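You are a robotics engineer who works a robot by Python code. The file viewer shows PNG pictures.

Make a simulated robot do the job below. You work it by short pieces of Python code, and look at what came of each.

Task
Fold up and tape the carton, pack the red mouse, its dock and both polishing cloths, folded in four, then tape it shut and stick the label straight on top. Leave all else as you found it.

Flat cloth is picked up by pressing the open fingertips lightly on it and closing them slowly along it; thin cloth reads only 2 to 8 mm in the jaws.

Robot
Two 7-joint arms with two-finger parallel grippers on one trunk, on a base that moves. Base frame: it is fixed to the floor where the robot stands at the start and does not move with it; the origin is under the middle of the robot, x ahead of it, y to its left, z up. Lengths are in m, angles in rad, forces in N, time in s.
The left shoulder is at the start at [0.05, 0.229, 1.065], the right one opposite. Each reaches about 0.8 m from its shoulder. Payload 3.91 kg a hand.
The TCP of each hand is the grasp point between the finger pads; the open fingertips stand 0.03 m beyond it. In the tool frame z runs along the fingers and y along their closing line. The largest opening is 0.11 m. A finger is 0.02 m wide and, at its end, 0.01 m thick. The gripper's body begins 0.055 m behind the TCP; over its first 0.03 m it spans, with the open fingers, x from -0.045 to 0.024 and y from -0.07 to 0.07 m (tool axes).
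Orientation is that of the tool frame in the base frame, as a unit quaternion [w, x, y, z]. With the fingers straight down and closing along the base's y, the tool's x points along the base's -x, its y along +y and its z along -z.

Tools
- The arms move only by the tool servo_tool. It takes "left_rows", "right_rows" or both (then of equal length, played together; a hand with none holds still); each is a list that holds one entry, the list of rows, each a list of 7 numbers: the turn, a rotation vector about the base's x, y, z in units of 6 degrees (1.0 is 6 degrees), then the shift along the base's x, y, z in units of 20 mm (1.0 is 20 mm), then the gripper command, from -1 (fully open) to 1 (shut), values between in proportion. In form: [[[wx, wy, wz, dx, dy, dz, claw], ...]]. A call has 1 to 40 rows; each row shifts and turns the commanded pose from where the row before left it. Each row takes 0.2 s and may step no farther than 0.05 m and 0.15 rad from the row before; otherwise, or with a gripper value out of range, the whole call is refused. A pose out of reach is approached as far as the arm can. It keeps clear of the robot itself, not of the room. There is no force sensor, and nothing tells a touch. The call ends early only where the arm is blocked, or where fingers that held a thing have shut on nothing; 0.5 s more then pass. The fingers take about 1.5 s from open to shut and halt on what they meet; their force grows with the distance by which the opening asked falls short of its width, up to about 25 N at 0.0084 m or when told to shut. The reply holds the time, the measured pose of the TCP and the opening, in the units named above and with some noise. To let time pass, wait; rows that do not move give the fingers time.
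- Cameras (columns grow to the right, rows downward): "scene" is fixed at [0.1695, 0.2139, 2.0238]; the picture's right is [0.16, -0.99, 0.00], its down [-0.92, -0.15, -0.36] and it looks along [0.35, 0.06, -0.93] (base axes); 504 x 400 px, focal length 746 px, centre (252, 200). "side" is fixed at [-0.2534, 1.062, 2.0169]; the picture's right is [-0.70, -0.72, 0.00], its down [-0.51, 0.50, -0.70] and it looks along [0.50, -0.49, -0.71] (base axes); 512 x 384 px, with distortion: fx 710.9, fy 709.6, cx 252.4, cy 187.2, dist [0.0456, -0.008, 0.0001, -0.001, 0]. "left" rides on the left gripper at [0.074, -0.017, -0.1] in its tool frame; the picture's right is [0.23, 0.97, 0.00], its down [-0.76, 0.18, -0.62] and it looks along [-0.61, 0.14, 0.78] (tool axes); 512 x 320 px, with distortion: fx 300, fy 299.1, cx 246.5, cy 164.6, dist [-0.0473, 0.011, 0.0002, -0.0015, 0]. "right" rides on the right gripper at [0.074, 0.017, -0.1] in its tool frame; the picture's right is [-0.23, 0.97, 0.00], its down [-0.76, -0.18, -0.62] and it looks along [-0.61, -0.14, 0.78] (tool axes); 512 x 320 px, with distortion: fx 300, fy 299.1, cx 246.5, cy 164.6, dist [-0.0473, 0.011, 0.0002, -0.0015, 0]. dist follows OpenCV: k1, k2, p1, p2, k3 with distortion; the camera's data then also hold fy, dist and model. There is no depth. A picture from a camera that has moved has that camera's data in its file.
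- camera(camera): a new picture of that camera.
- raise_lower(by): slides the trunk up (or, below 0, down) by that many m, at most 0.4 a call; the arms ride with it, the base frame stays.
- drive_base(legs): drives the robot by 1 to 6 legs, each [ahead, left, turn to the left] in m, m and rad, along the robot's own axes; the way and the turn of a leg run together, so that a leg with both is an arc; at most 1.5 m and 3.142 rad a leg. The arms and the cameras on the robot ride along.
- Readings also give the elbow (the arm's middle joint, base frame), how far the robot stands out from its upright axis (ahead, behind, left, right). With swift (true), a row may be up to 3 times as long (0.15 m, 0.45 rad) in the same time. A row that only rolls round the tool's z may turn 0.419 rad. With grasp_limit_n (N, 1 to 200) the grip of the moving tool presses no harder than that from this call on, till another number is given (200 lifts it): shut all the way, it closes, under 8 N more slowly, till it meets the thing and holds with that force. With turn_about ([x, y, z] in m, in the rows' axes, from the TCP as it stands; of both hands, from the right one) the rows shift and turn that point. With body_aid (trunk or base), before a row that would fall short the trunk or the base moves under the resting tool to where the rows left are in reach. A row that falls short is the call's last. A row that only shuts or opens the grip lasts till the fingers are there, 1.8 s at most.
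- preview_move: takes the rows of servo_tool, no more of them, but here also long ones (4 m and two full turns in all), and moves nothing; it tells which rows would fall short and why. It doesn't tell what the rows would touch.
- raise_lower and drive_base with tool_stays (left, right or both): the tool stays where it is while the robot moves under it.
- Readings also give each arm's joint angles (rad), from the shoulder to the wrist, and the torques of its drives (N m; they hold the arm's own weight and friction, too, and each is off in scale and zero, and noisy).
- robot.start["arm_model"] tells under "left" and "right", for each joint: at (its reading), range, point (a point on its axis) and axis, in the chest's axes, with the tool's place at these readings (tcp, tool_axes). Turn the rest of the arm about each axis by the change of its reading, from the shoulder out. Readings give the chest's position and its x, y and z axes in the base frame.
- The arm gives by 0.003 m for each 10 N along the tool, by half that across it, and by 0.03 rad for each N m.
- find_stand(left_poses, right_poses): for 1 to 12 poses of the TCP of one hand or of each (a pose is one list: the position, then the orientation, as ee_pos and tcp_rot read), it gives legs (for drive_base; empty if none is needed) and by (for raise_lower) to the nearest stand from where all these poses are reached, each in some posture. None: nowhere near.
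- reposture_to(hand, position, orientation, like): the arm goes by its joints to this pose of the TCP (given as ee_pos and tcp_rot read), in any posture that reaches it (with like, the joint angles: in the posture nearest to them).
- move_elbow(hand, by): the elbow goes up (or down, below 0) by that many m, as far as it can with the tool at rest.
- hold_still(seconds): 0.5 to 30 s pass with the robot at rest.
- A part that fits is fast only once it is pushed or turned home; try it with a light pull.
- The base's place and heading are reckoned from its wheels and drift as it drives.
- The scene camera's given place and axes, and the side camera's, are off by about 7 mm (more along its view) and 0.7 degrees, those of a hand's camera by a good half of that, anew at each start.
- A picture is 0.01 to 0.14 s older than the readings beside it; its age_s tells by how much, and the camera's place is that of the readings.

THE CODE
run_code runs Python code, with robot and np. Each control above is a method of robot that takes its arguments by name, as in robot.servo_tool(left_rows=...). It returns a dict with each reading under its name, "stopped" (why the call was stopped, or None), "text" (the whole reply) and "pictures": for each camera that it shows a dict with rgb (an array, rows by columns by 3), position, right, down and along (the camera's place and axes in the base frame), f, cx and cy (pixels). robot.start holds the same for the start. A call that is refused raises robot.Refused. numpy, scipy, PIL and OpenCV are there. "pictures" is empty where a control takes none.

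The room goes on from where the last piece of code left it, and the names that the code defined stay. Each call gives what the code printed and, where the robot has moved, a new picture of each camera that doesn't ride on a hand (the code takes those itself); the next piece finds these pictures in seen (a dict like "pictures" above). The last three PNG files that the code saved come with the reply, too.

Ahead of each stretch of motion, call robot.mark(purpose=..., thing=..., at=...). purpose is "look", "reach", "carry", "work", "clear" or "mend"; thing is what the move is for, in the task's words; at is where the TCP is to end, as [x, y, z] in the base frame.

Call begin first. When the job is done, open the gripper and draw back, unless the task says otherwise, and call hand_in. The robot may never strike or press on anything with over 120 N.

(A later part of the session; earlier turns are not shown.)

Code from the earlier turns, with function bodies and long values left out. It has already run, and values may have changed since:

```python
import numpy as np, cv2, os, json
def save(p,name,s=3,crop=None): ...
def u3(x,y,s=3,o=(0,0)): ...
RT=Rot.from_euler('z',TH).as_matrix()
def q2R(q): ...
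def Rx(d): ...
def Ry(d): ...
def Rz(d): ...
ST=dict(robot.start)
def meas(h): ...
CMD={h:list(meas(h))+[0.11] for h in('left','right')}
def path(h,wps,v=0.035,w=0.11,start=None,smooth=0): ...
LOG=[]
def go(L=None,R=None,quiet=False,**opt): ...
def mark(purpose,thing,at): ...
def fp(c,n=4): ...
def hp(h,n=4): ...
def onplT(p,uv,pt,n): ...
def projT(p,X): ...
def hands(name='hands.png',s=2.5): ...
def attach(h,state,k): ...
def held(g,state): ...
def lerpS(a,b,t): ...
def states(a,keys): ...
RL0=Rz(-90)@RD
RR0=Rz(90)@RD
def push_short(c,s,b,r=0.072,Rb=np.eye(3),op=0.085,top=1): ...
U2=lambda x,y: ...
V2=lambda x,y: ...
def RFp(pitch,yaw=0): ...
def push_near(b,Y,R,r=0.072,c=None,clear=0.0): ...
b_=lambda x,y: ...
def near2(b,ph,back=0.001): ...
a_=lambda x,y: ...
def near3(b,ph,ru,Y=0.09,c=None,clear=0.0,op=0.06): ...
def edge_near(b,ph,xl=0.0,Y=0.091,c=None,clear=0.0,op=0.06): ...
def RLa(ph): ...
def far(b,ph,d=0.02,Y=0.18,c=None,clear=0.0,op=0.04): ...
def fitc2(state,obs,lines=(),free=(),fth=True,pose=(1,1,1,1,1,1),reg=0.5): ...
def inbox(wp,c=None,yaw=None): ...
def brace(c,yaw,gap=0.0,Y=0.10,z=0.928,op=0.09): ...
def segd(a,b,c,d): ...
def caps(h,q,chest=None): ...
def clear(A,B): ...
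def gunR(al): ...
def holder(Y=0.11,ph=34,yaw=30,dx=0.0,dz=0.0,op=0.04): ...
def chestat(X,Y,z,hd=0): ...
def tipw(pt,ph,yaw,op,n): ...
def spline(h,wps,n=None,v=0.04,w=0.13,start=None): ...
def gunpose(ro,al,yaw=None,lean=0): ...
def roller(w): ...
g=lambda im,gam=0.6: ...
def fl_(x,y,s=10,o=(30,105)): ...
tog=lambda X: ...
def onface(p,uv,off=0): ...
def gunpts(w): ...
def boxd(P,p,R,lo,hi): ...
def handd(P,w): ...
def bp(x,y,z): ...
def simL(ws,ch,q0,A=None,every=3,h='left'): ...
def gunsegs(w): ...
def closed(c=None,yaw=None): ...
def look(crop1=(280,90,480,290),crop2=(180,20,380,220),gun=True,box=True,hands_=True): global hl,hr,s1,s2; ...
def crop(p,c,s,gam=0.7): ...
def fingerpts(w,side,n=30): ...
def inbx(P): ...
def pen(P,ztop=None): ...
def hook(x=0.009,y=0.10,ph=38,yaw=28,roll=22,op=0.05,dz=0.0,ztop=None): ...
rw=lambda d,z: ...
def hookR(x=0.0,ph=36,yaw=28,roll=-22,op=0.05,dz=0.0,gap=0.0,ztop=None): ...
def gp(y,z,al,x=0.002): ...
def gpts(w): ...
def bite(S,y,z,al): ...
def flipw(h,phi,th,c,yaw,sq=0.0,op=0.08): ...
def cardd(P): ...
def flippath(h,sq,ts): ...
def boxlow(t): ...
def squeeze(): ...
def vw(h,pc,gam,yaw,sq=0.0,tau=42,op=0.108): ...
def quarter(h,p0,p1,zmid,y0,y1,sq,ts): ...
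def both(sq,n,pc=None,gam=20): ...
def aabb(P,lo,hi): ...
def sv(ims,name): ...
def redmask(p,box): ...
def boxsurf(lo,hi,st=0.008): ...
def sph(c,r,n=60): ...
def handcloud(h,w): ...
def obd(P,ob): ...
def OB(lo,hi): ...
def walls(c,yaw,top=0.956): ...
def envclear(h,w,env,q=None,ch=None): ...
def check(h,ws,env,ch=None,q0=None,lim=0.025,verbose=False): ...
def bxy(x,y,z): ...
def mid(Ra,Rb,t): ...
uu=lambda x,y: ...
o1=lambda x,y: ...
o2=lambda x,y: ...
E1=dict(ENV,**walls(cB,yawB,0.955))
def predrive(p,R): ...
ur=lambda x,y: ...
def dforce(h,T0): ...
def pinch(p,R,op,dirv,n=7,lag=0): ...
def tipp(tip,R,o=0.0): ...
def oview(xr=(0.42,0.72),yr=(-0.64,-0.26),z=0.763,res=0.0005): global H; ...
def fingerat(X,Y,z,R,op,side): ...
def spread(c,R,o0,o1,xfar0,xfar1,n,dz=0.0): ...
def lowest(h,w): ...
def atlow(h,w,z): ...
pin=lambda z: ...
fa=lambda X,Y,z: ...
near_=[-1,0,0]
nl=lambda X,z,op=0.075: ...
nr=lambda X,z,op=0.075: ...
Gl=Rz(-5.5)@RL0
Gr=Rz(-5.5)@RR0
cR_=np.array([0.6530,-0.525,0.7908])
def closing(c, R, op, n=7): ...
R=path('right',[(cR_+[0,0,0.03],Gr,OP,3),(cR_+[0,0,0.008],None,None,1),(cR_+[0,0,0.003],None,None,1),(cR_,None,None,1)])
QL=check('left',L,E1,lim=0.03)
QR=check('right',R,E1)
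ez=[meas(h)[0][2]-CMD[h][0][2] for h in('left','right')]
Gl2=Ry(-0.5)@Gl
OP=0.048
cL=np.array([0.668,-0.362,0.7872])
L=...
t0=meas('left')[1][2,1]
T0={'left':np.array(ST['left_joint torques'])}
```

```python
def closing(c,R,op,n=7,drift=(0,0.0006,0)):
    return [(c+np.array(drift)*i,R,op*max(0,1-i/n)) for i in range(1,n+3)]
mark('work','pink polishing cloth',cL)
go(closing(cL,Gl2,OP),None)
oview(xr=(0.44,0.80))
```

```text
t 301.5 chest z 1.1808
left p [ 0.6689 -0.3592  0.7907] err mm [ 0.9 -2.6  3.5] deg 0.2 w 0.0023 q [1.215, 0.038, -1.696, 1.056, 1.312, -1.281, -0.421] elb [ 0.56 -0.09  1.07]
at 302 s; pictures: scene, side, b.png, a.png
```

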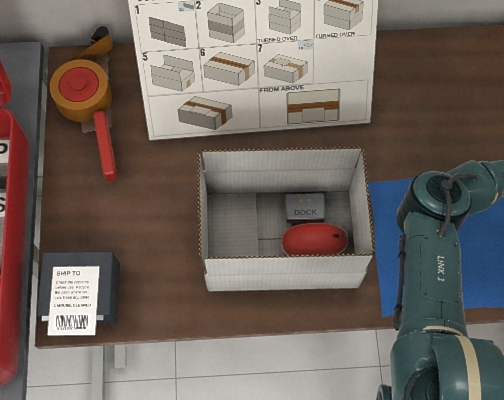

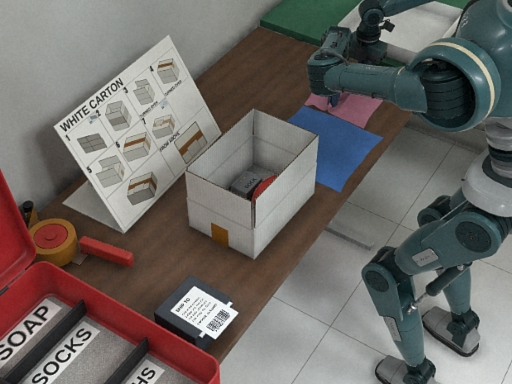

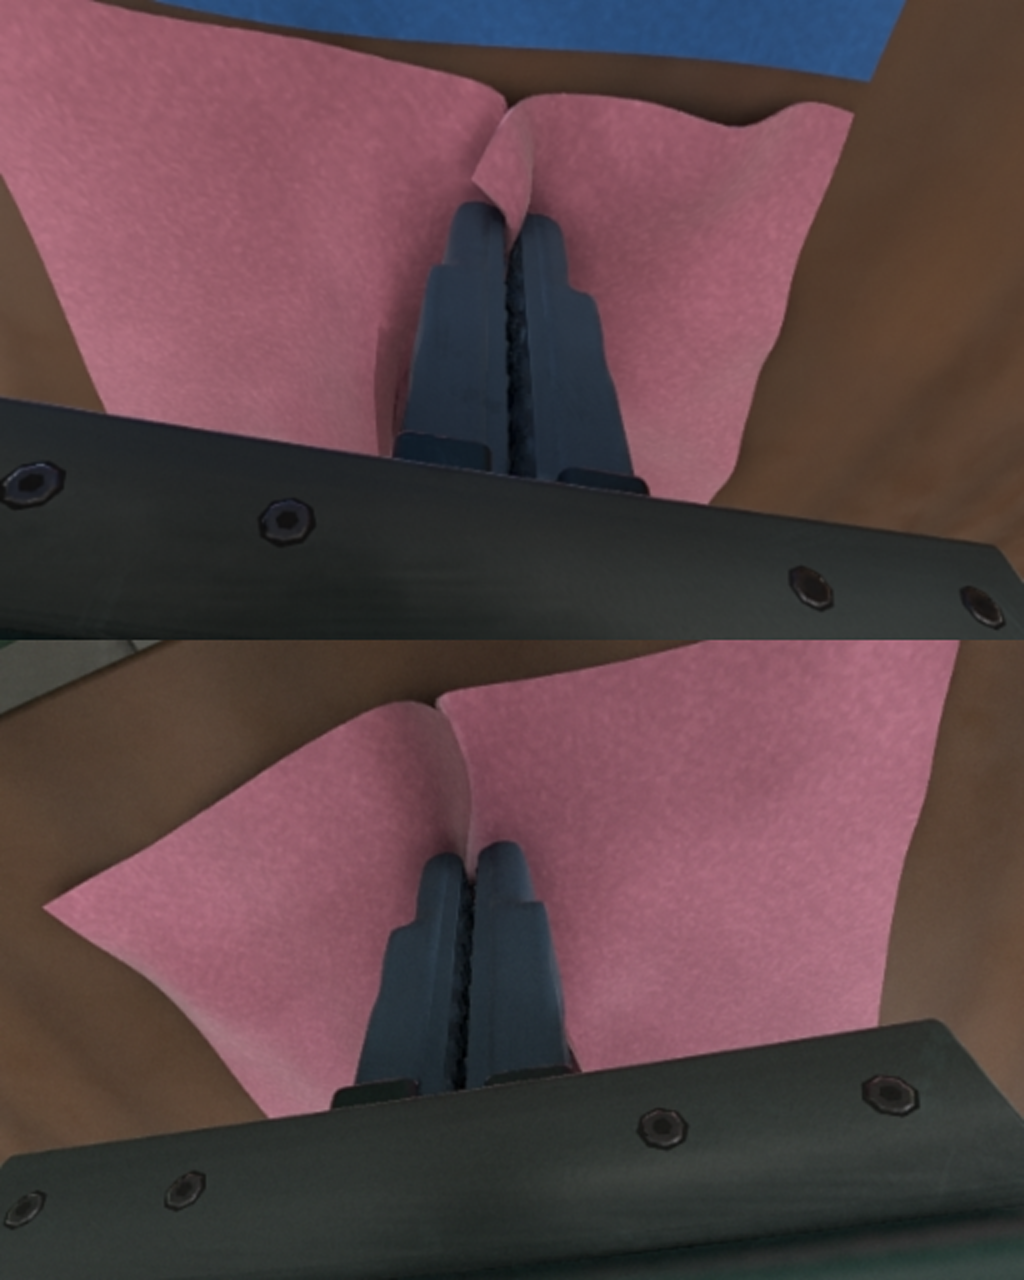

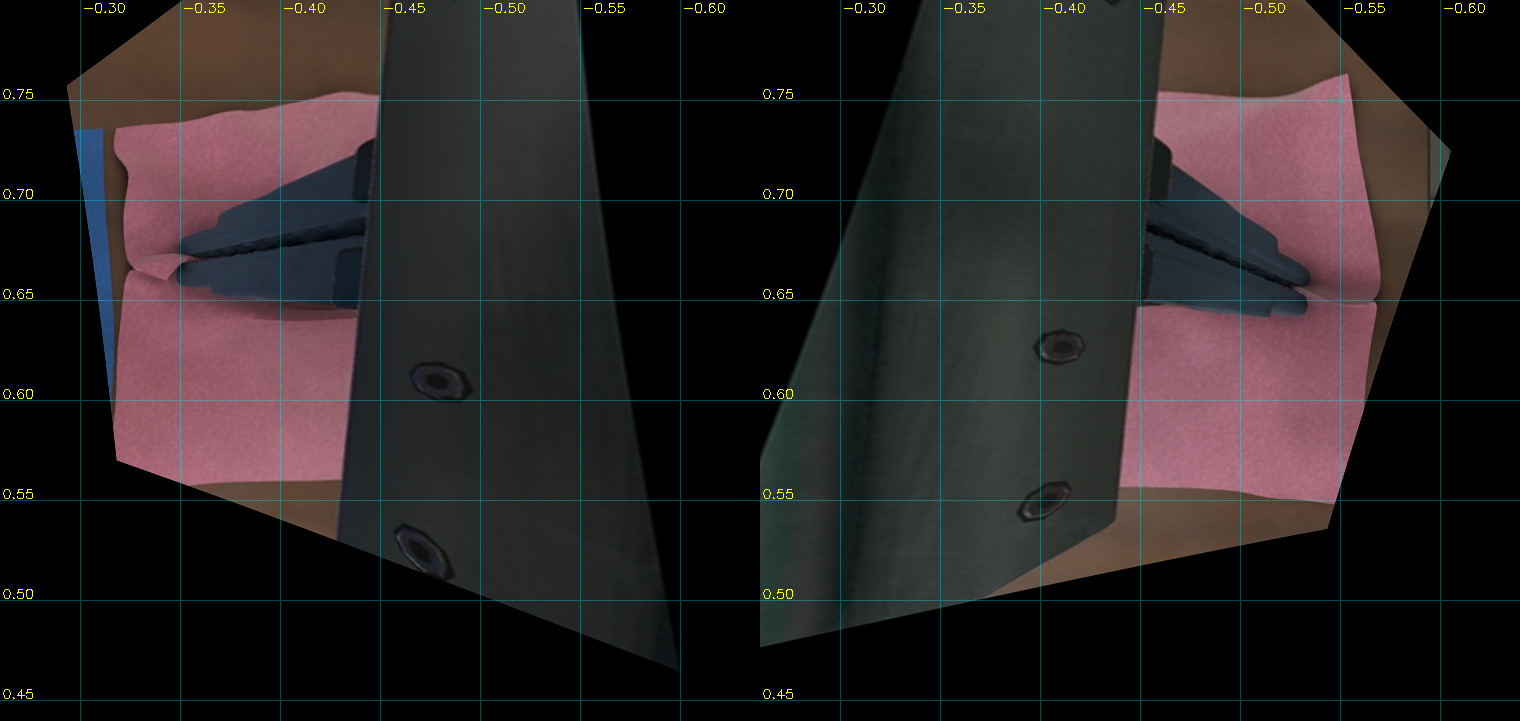

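```python
pl_=meas('left')[0]; pr_=meas('right')[0]
L=path('left',[(pl_+[0,0,0.015],None,None,1),([0.665,-0.358,0.86],Rz(-2)@RL0,None,2),([0.662,-0.357,0.925],RL0,None,3)])
R=path('right',[(pr_+[0,0,0.013],None,None,1),([0.659,-0.524,0.862],Rz(-2)@RR0,None,2),([0.662,-0.524,0.927],RR0,None,3)])
check('left',L,E1,lim=0.03)
mark('work','pink polishing cloth',L[-1][0])
go(L,R); H=hands('b.png',2); s2=fp('side'); save(s2,'a.png',6,(280,10,420,140))
```

```text
left 6 rows; margin 0.45 err 0.0000 end q [ 1.42  0.13 -1.57  1.31  1.44 -1.51 -0.22] elb [ 0.58 -0.07  1.14] {'table': (0.0156, 'fing', 0)}
t 303.4 chest z 1.1818
left p [ 0.6626 -0.3576  0.9251] err mm [ 0.6 -0.6  0.1] deg 0.4 w 0.0022 q [1.424, 0.126, -1.578, 1.306, 1.44, -1.513, -0.218] elb [ 0.58 -0.07  1.14]
right p [ 0.6621 -0.5235  0.9259] err mm [ 0.1  0.5 -1.1] deg 0.1 w 0.002 q [1.457, 0.646, -1.611, 1.51, 1.491, -1.457, -0.871] elb [ 0.42 -0.7   1.15]
at 304 s; pictures: scene, side, b.png, a.png
```

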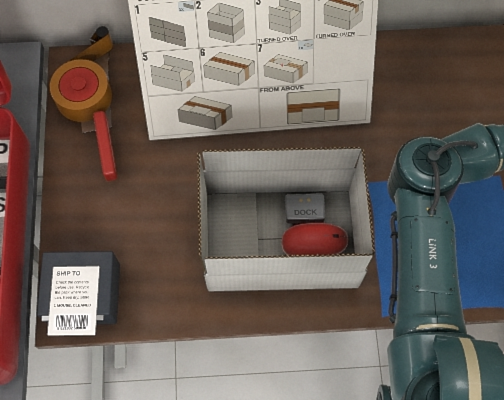

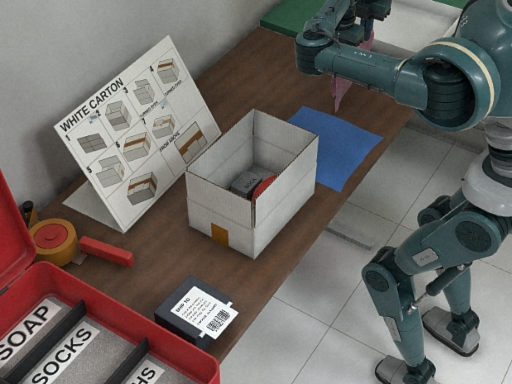

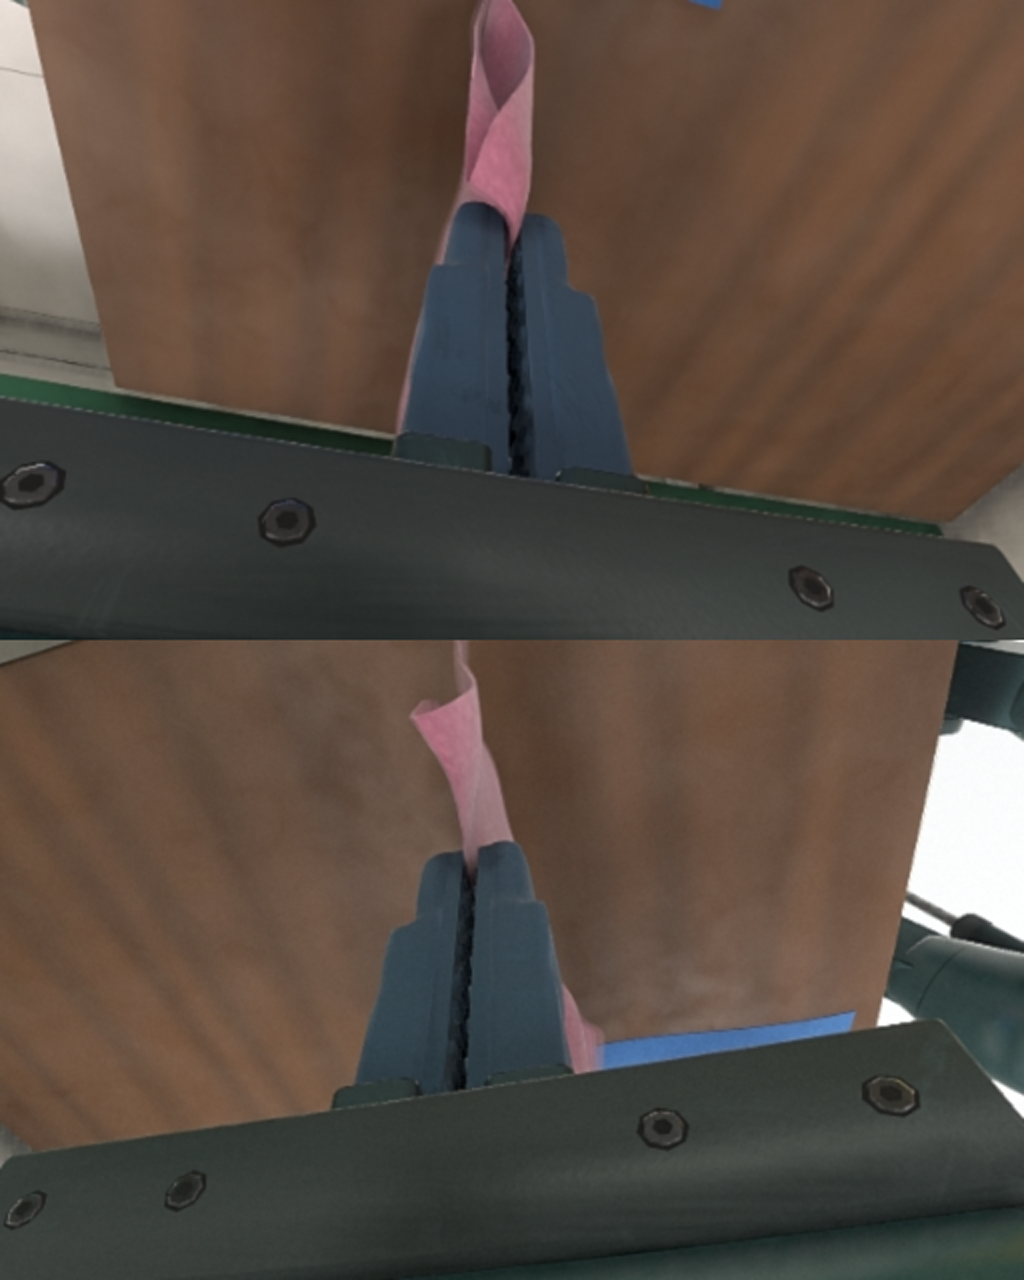

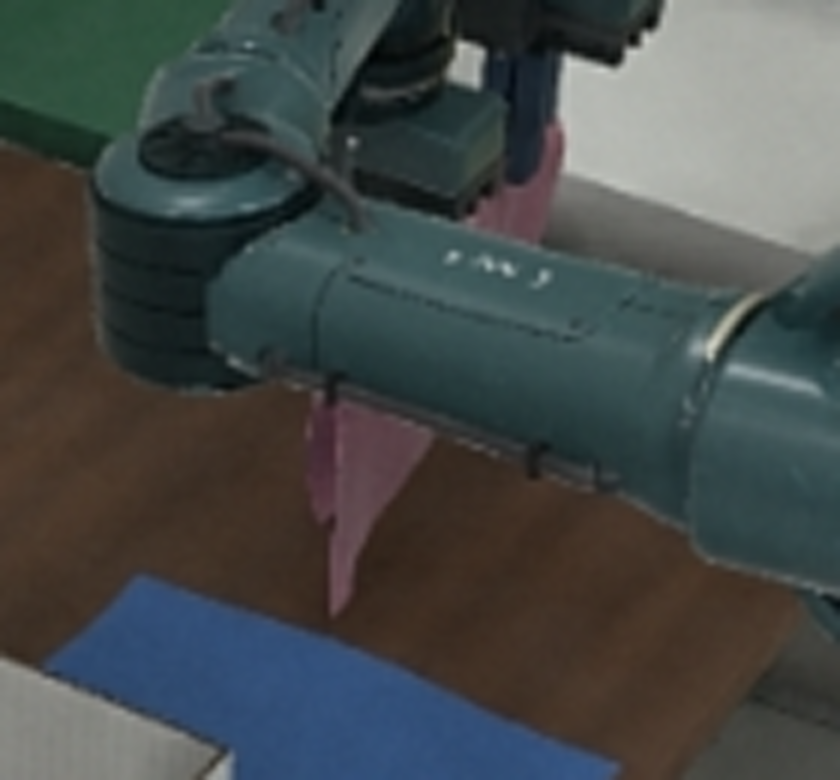

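```python
s2=fp('side',10); hl=hp('left',6); hr=hp('right',6)
for u in[(335,617),(322,527),(306,440),(330,410)]:
    uv=u3(*u,6,(280,10)); print(u,[np.round(onplT(s2,uv,[0,Y,0],[0,1,0]),3) for Y in(-0.315,-0.33,-0.345)])
sv([crop(s2,(320,65,365,120),14),crop(hl,(215,0,285,130),6)],'a.png')
for z in(0.77,0.79,0.81,0.85): print(z,np.round(projT(hl,[0.66,-0.32,z])*2),np.round(projT(s2,[0.66,-0.32,z]),1))
```

```text
(335, 617) [array([ 0.632, -0.315,  0.777]), array([ 0.639, -0.33 ,  0.764]), array([ 0.646, -0.345,  0.751])]
(322, 527) [array([ 0.643, -0.315,  0.824]), array([ 0.65 , -0.33 ,  0.812]), array([ 0.657, -0.345,  0.799])]
(306, 440) [array([ 0.655, -0.315,  0.868]), array([ 0.662, -0.33 ,  0.856]), array([ 0.669, -0.345,  0.844])]
(330, 410) [array([ 0.644, -0.315,  0.889]), array([ 0.651, -0.33 ,  0.877]), array([ 0.659, -0.345,  0.865])]
0.77 [[519. -16.]] [[327.2 109.9]]
0.79 [[521.  -7.]] [[327.7 104.3]]
0.81 [[522.   4.]] [[328.2  98.5]]
0.85 [[526.  32.]] [[329.3  86.8]]
at 304 s; pictures: a.png
```

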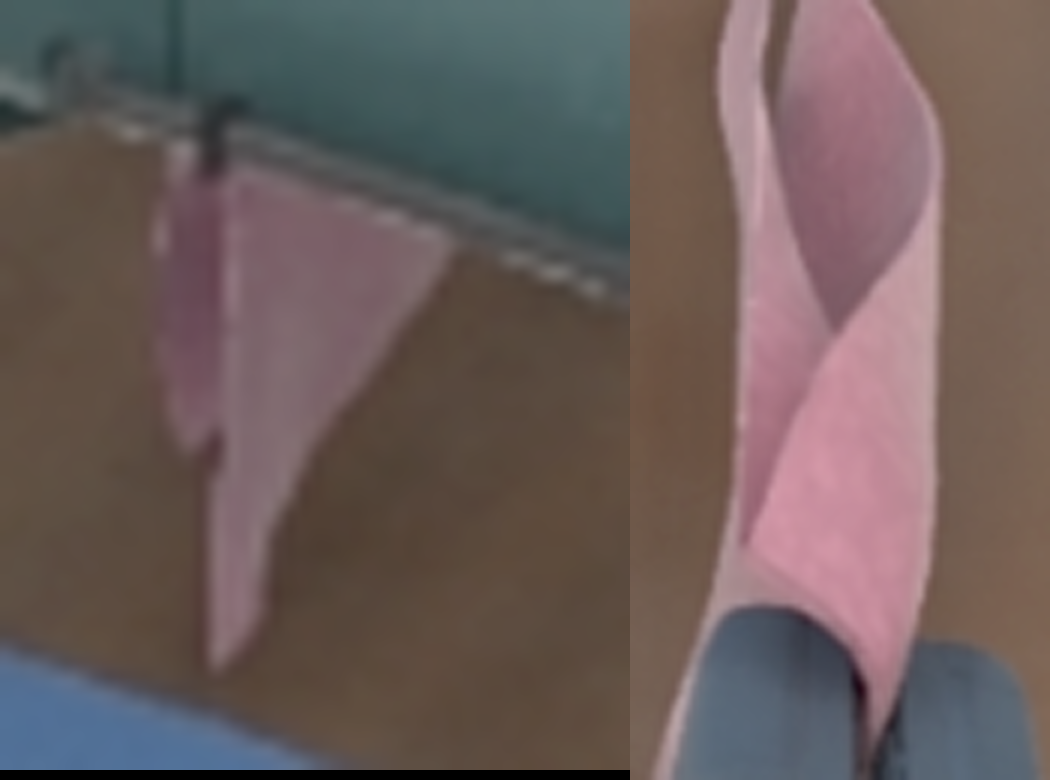

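```python
pr_=[(0.652,0.120,3),(0.634,0.100,8),(0.612,0.080,14),(0.590,0.060,20),(0.566,0.042,26),(0.545,0.026,31),(0.530,0.014,34)]
L=[tipp([x,-0.357,0.761+h],Ry(-a)@RL0) for x,h,a in pr_]; R=[tipp([x,-0.524,0.763+h],Ry(-a)@RR0) for x,h,a in pr_]
for W in(L,R):
    p,Rm,_=W[-1]; W+=[(p+[-0.004,0,0.004],Rm,0.016),(p+[-0.008,0,0.011],Rm,0.034),(p+[-0.014,0,0.022],Rm,0.045),(p+[-0.016,0,0.045],Rm,0.05)]
QL=check('left',L,E1,lim=0.04); QR=check('right',R,E1)
mark('work','pink polishing cloth',L[6][0])
go(L,R); oview(xr=(0.44,0.72))
```

```text
left 11 rows; margin 0.30 err 0.0001 end q [ 1.27 -0.05 -1.98  1.91  0.69 -1.71  0.7 ] elb [ 0.56 -0.12  1.08] {'table': (0.0089, 'fing', 7)}
right 11 rows; margin 0.14 err 0.0002 end q [ 1.07  1.15 -1.82  2.38  0.27 -1.11 -0.13] elb [ 0.27 -0.78  1.11] {'table': (0.0109, 'fing', 7)}
t 306.8 chest z 1.1814
left p [ 0.4983 -0.3578  0.8448] err mm [ 1.1 -0.8 -0.1] deg 0.5 w 0.0502 q [1.276, -0.049, -1.972, 1.908, 0.7, -1.702, 0.693] elb [ 0.56 -0.12  1.08]
right p [ 0.4974 -0.5233  0.8462] err mm [ 0.2  0.7 -0.7] deg 0.1 w 0.0502 q [1.045, 1.147, -1.798, 2.375, 0.269, -1.11, -0.143] elb [ 0.27 -0.78  1.1 ]
at 307 s; pictures: scene, side, b.png, a.png
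```

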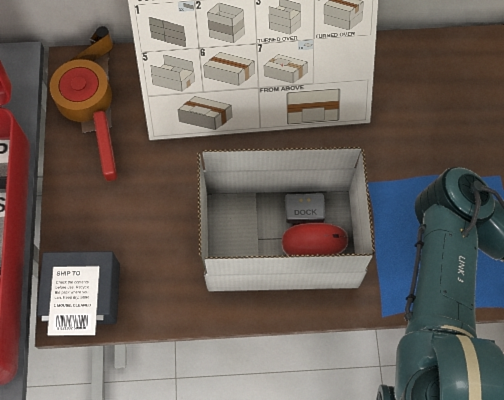

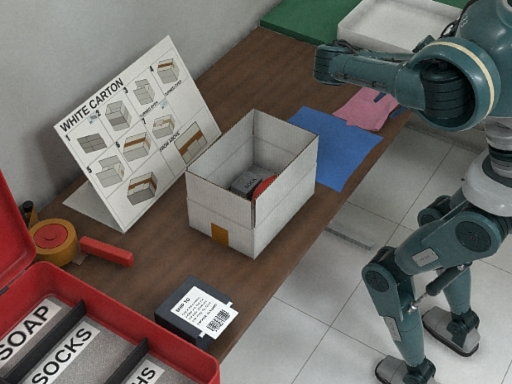

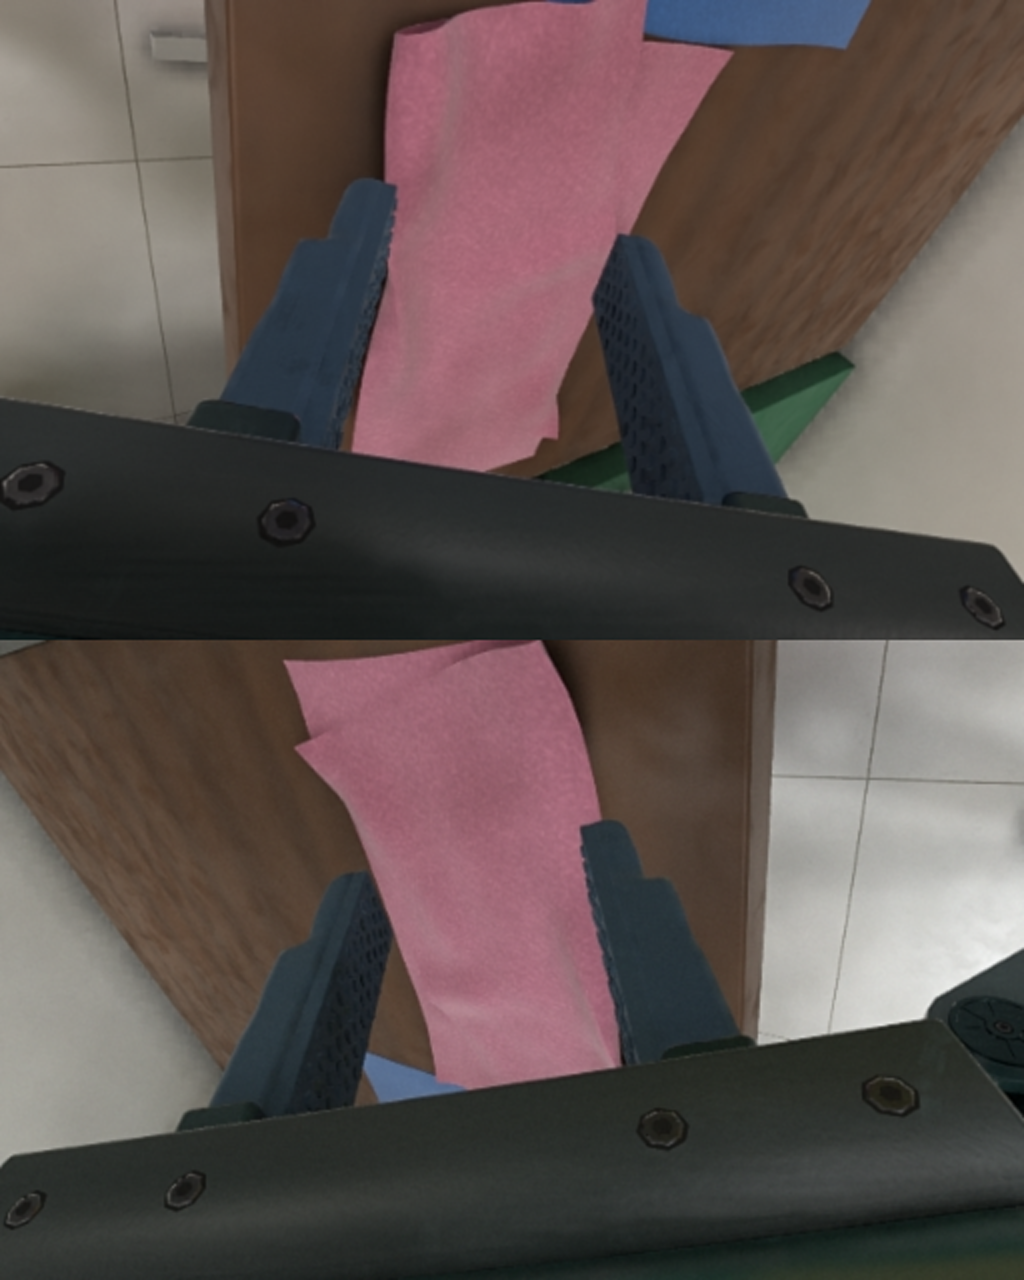

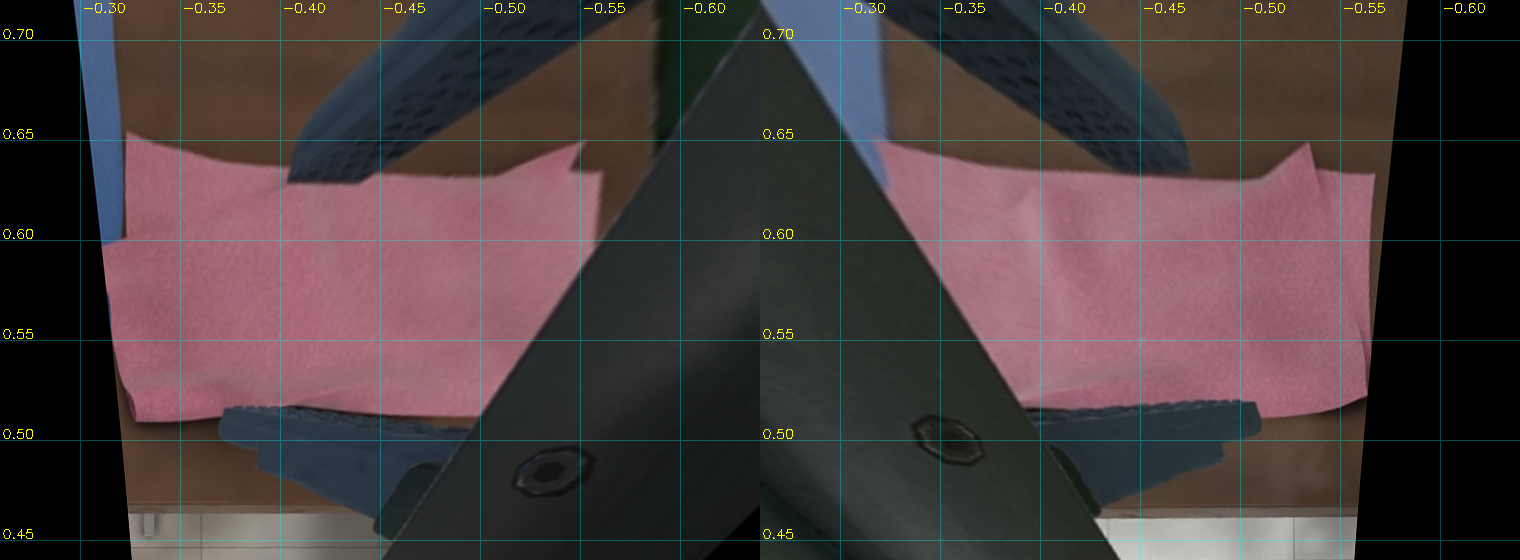

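```python
Nl=Rz(-10)@Ry(-4)@RL0
nl=lambda X,Y,z,op=0.06:atlow('left',fingerat(X,Y,0.77,Nl,op,near_),z)
L=path('left',[nl(0.530,-0.338,0.80)+(4,)])
R=path('right',[([0.56,-0.545,0.90],RR0,0.05,4)])
check('left',L,E1,lim=0.03)
mark('mend','pink polishing cloth',nl(0.58,-0.355,0.7635)[0])
go(L,R); oview(xr=(0.44,0.72),yr=(-0.62,-0.24))
```

```text
left 4 rows; margin 0.43 err 0.0001 end q [ 1.31  0.18 -1.8   1.69  1.21 -1.33  0.01] elb [ 0.57 -0.05  1.1 ] {}
t 308.1 chest z 1.1807
left p [ 0.5589 -0.3432  0.8322] err mm [ 1.5 -0.4 -0.5] deg 0.4 w 0.0601 q [1.293, 0.183, -1.775, 1.672, 1.201, -1.358, -0.016] elb [ 0.57 -0.05  1.09]
right p [ 0.5612 -0.5442  0.8993] err mm [ 1.2  0.8 -0.7] deg 0.4 w 0.0502 q [1.417, 0.923, -1.681, 1.934, 1.398, -1.389, -0.714] elb [ 0.36 -0.75  1.15]
at 308 s; pictures: scene, side, b.png, a.png
```

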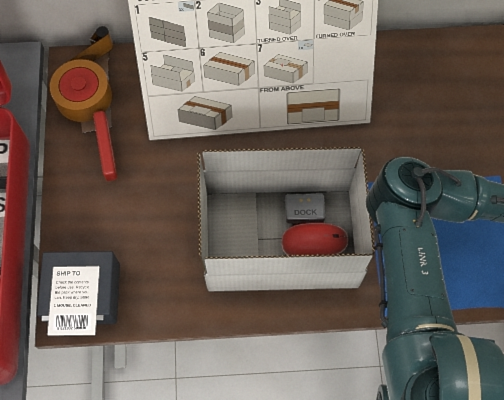

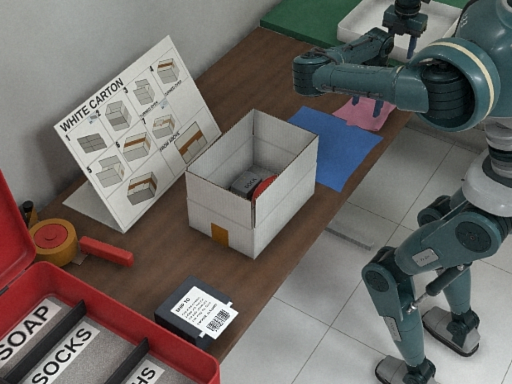

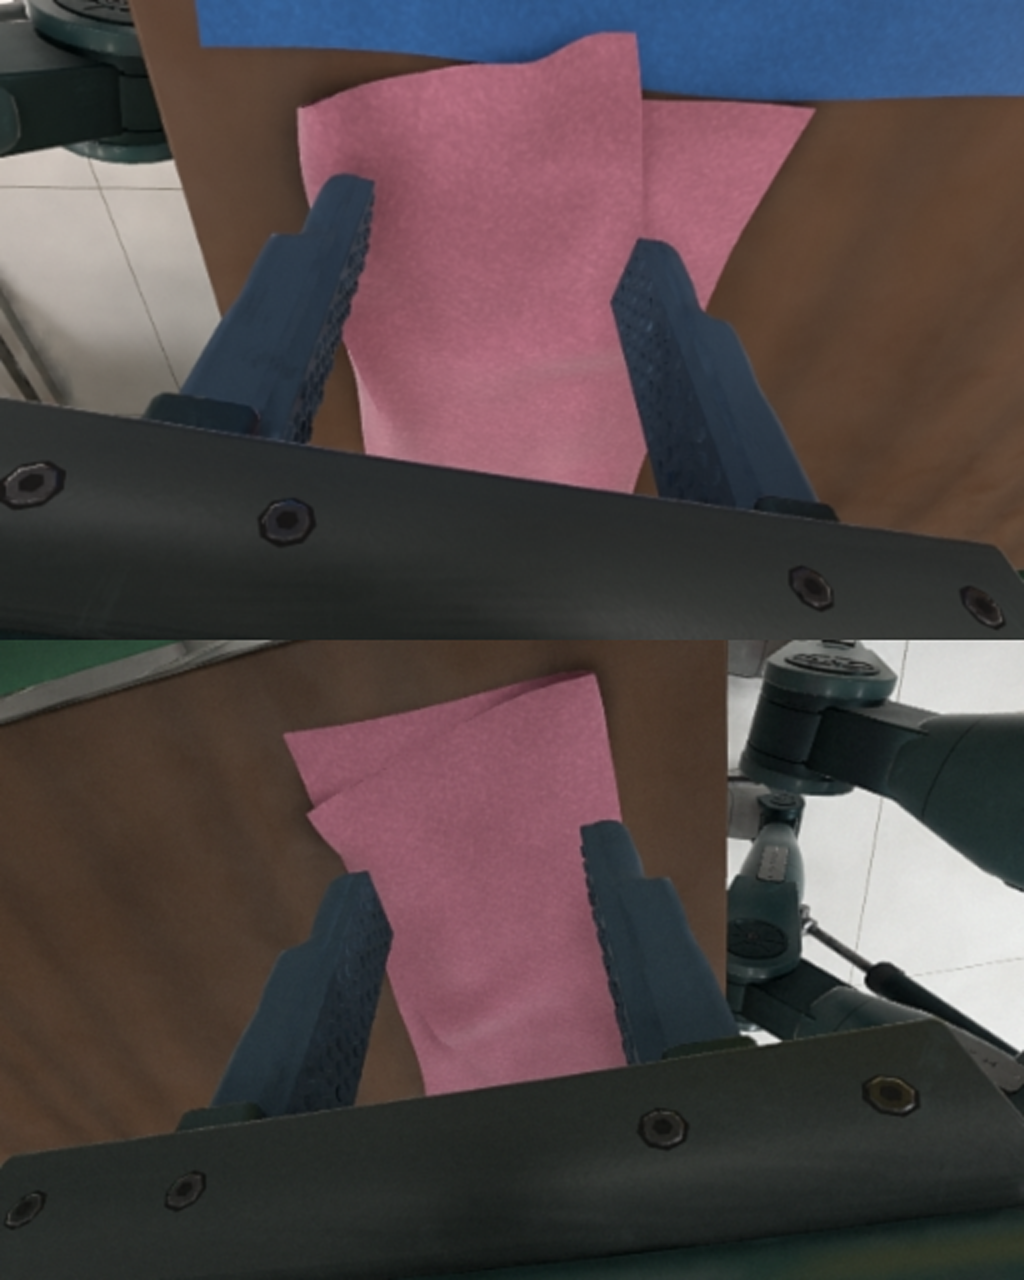

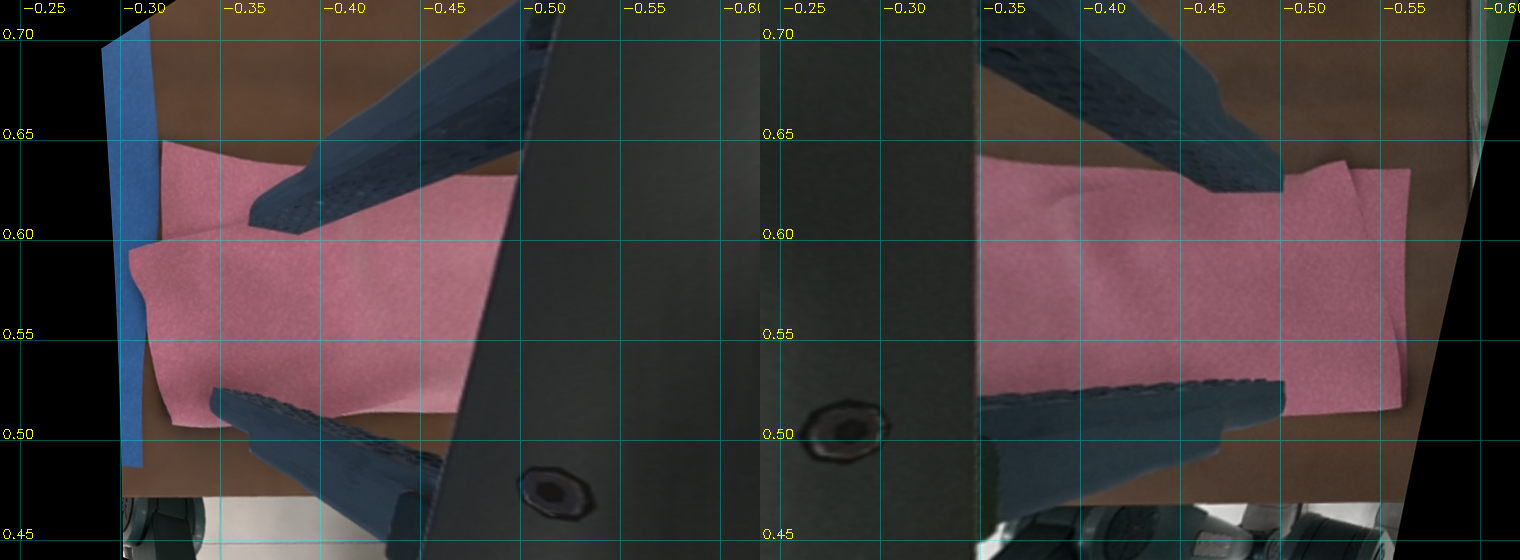

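```python
L=path('left',[nl(0.528,-0.338,0.772)+(1,),nl(0.529,-0.338,0.7645)+(1,),nl(0.545,-0.343,0.764)+(2,),nl(0.568,-0.351,0.7635)+(3,)])
go(L,None); oview(xr=(0.44,0.72),yr=(-0.62,-0.24))
```

```text
t 310.0 chest z 1.1795
left p [ 0.5962 -0.3563  0.7966] err mm [ 0.8 -0.5  0.4] deg 0.5 w 0.0601 q [1.253, 0.119, -1.799, 1.447, 1.206, -1.274, -0.154] elb [ 0.57 -0.07  1.08]
at 310 s; pictures: scene, side, b.png, a.png
```

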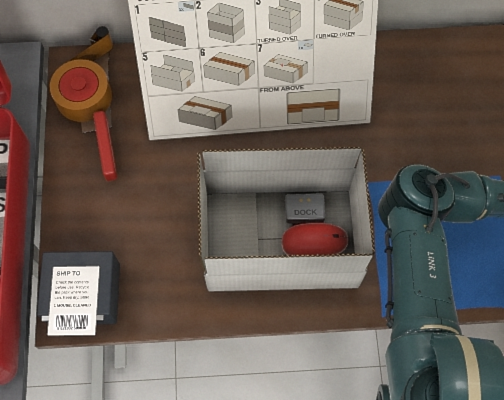

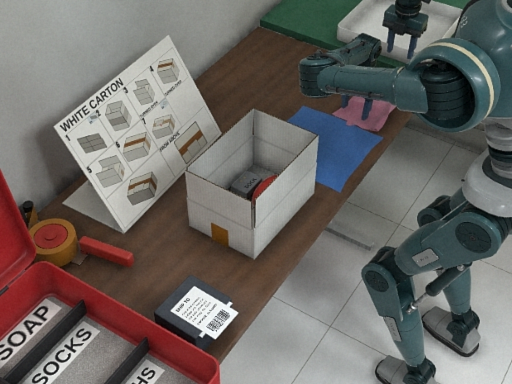

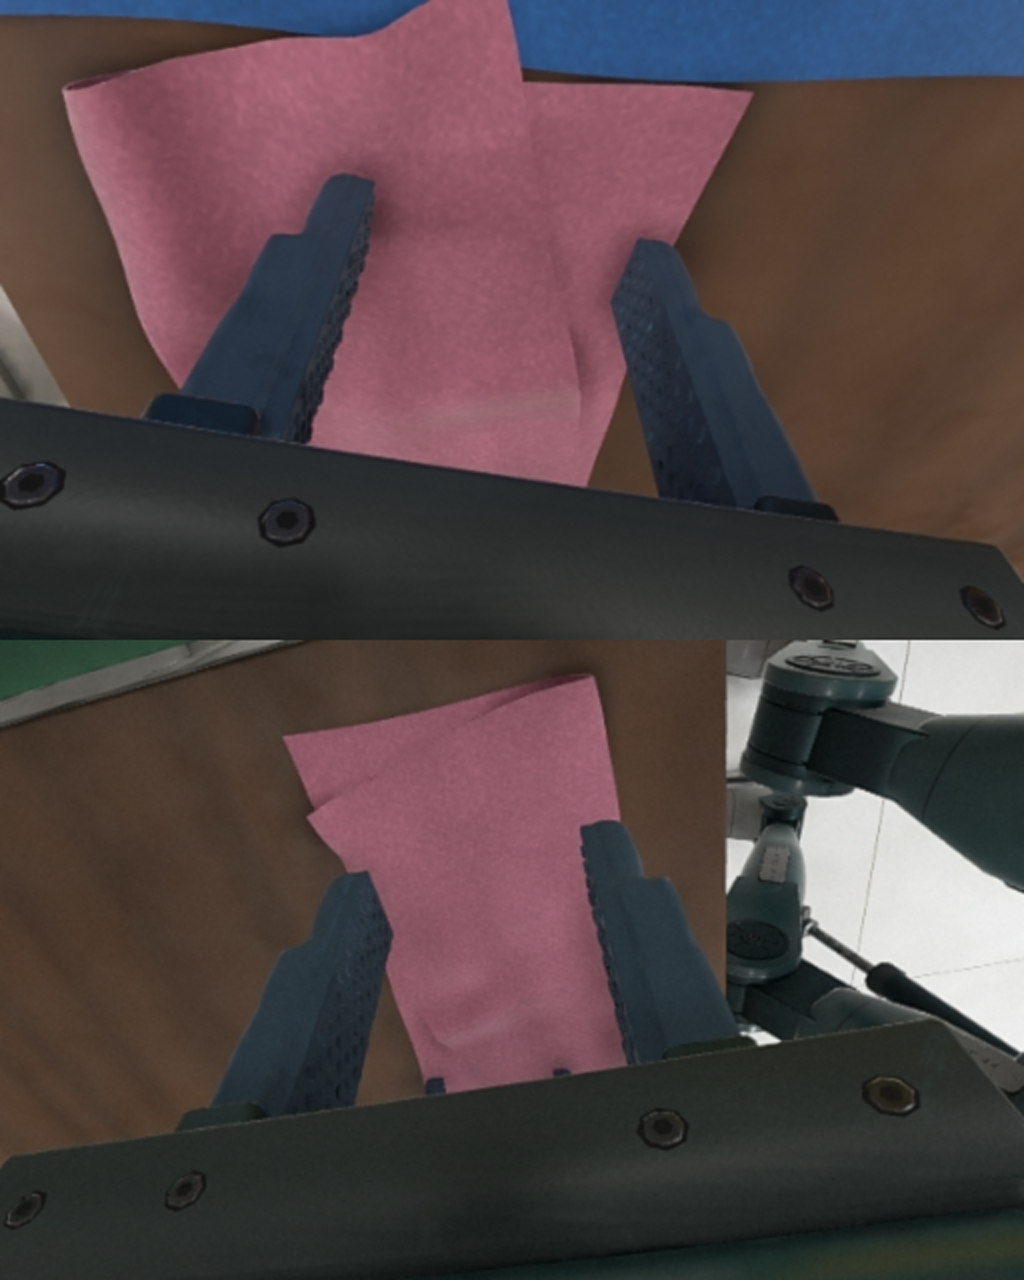

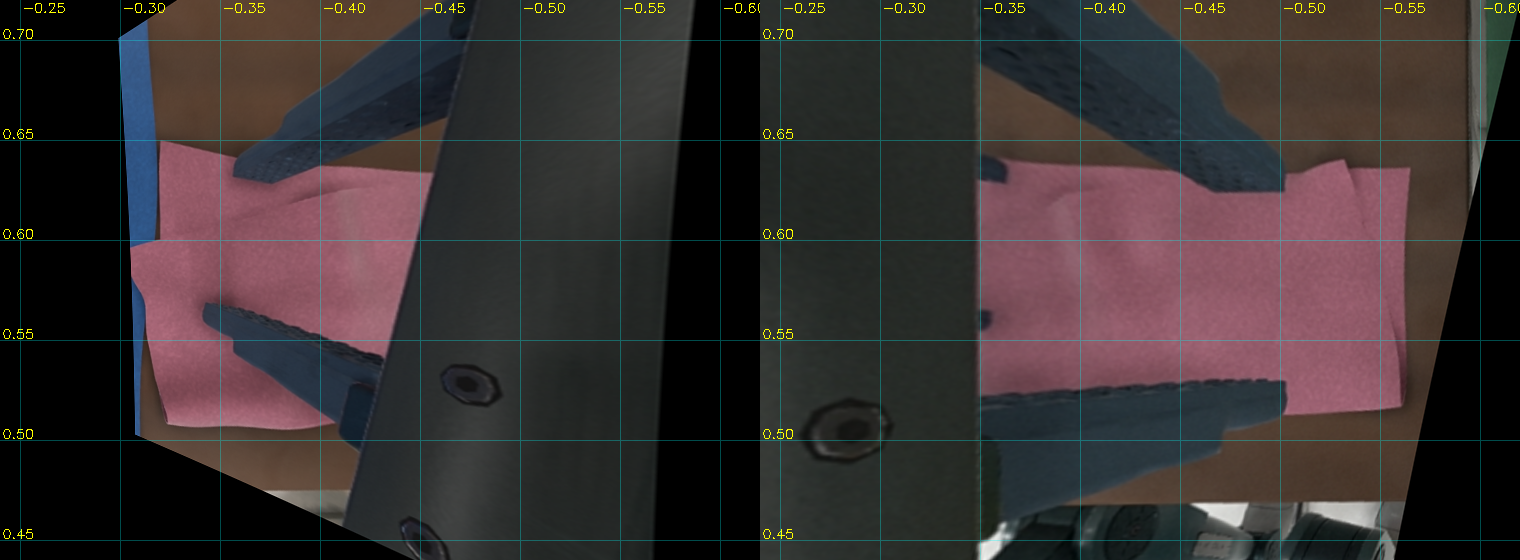

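```python
T0={'left':np.array(ST['left_joint torques'])}
go([nl(0.568,-0.351,0.7597)],None); print(dforce('left',T0['left']))
L=path('left',[nl(0.598,-0.360,0.7597)+(4,)])
go(L,None); oview(xr=(0.44,0.72),yr=(-0.62,-0.24))
```

```text
t 310.5 chest z 1.1795
left p [ 0.596  -0.3565  0.7931] err mm [ 0.6 -0.6  0.7] deg 0.6 w 0.0601 q [1.246, 0.117, -1.803, 1.438, 1.203, -1.269, -0.157] elb [ 0.56 -0.07  1.08]
(array([ 0.1,  0.2, -1.6]), array([-0.36,  0.01, -0.5 , -0.65,  0.18, -0.03, -0.11]))
t 311.6 chest z 1.1795
left p [ 0.6261 -0.3649  0.793 ] err mm [ 0.7 -0.   0.6] deg 0.7 w 0.0605 q [1.244, 0.075, -1.775, 1.292, 1.243, -1.264, -0.272] elb [ 0.56 -0.08  1.08]
at 312 s; pictures: scene, side, b.png, a.png
```

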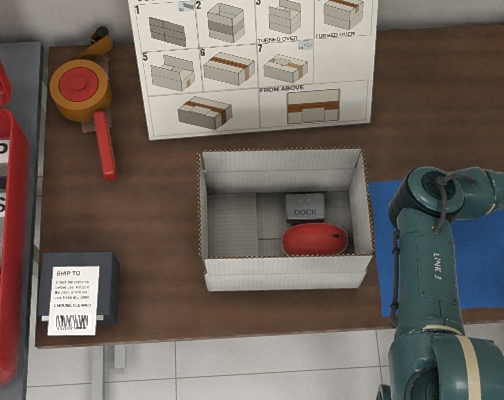

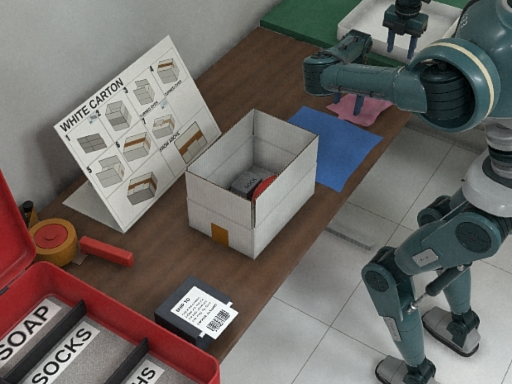

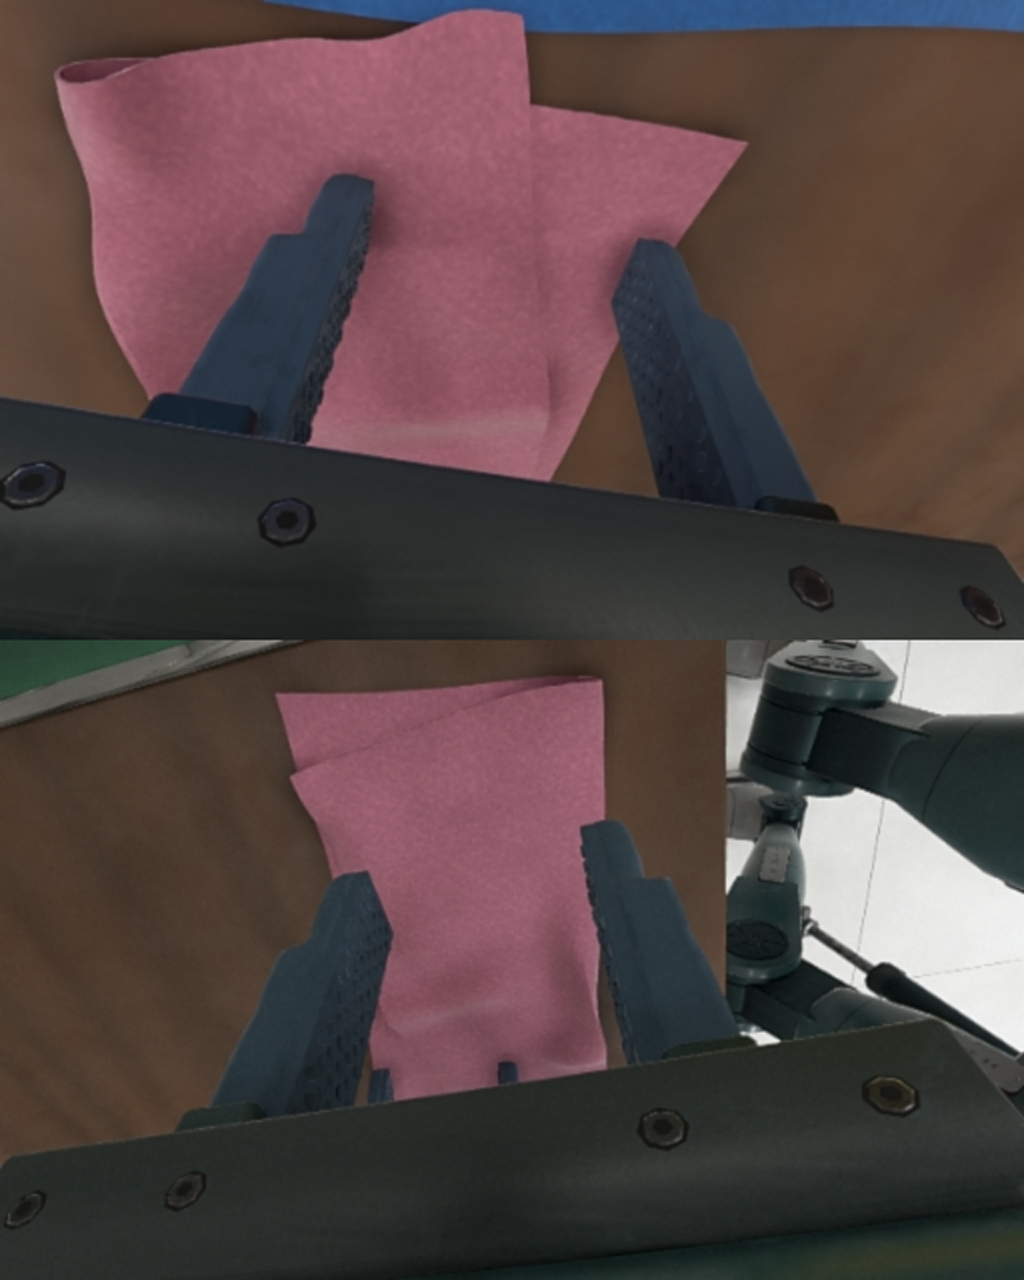

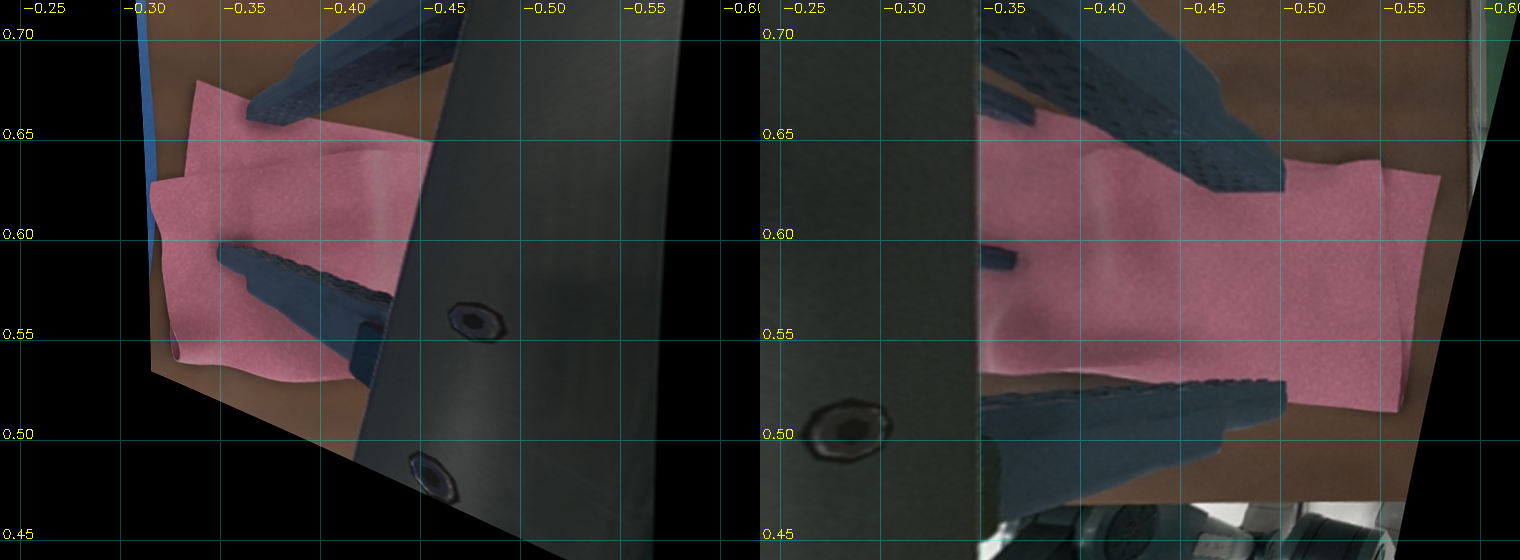

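```python
Ml=Rx(-14)@Ry(-5)@RL0
def corner(X,Y,z,op=0.06,R=None):
    R=Ml if R is None else R
    return (np.array([X,Y,z])-R@[0.01,-op/2-0.003,0.03],R,op)
print(Ml)
w=corner(0.617,-0.3225,0.768)
L=path('left',[(CMD['left'][0]+[0,0,0.014],None,None,1),corner(0.614,-0.325,0.782)+(2,),w+(2,)])
check('left',L,E1,lim=0.03)
mark('mend','pink polishing cloth',w[0])
go(L,None); oview(xr=(0.5,0.74),yr=(-0.45,-0.25),res=0.0003)
```

```text
[[-0.      0.9962  0.0872]
 [ 0.9703  0.0211 -0.241 ]
 [-0.2419  0.0846 -0.9666]]
left 5 rows; margin 0.49 err 0.0001 end q [ 1.21  0.35 -1.7   1.51  1.18 -1.05 -0.15] elb [0.56 0.   1.07] {'table': (0.0074, 'fing', 4)}
t 313.1 chest z 1.1803
left p [ 0.6482 -0.325   0.8021] err mm [ 0.9 -0.8 -0.1] deg 0.4 w 0.0601 q [1.211, 0.342, -1.707, 1.497, 1.194, -1.049, -0.154] elb [ 0.56 -0.    1.07]
at 313 s; pictures: scene, side, b.png, a.png
```

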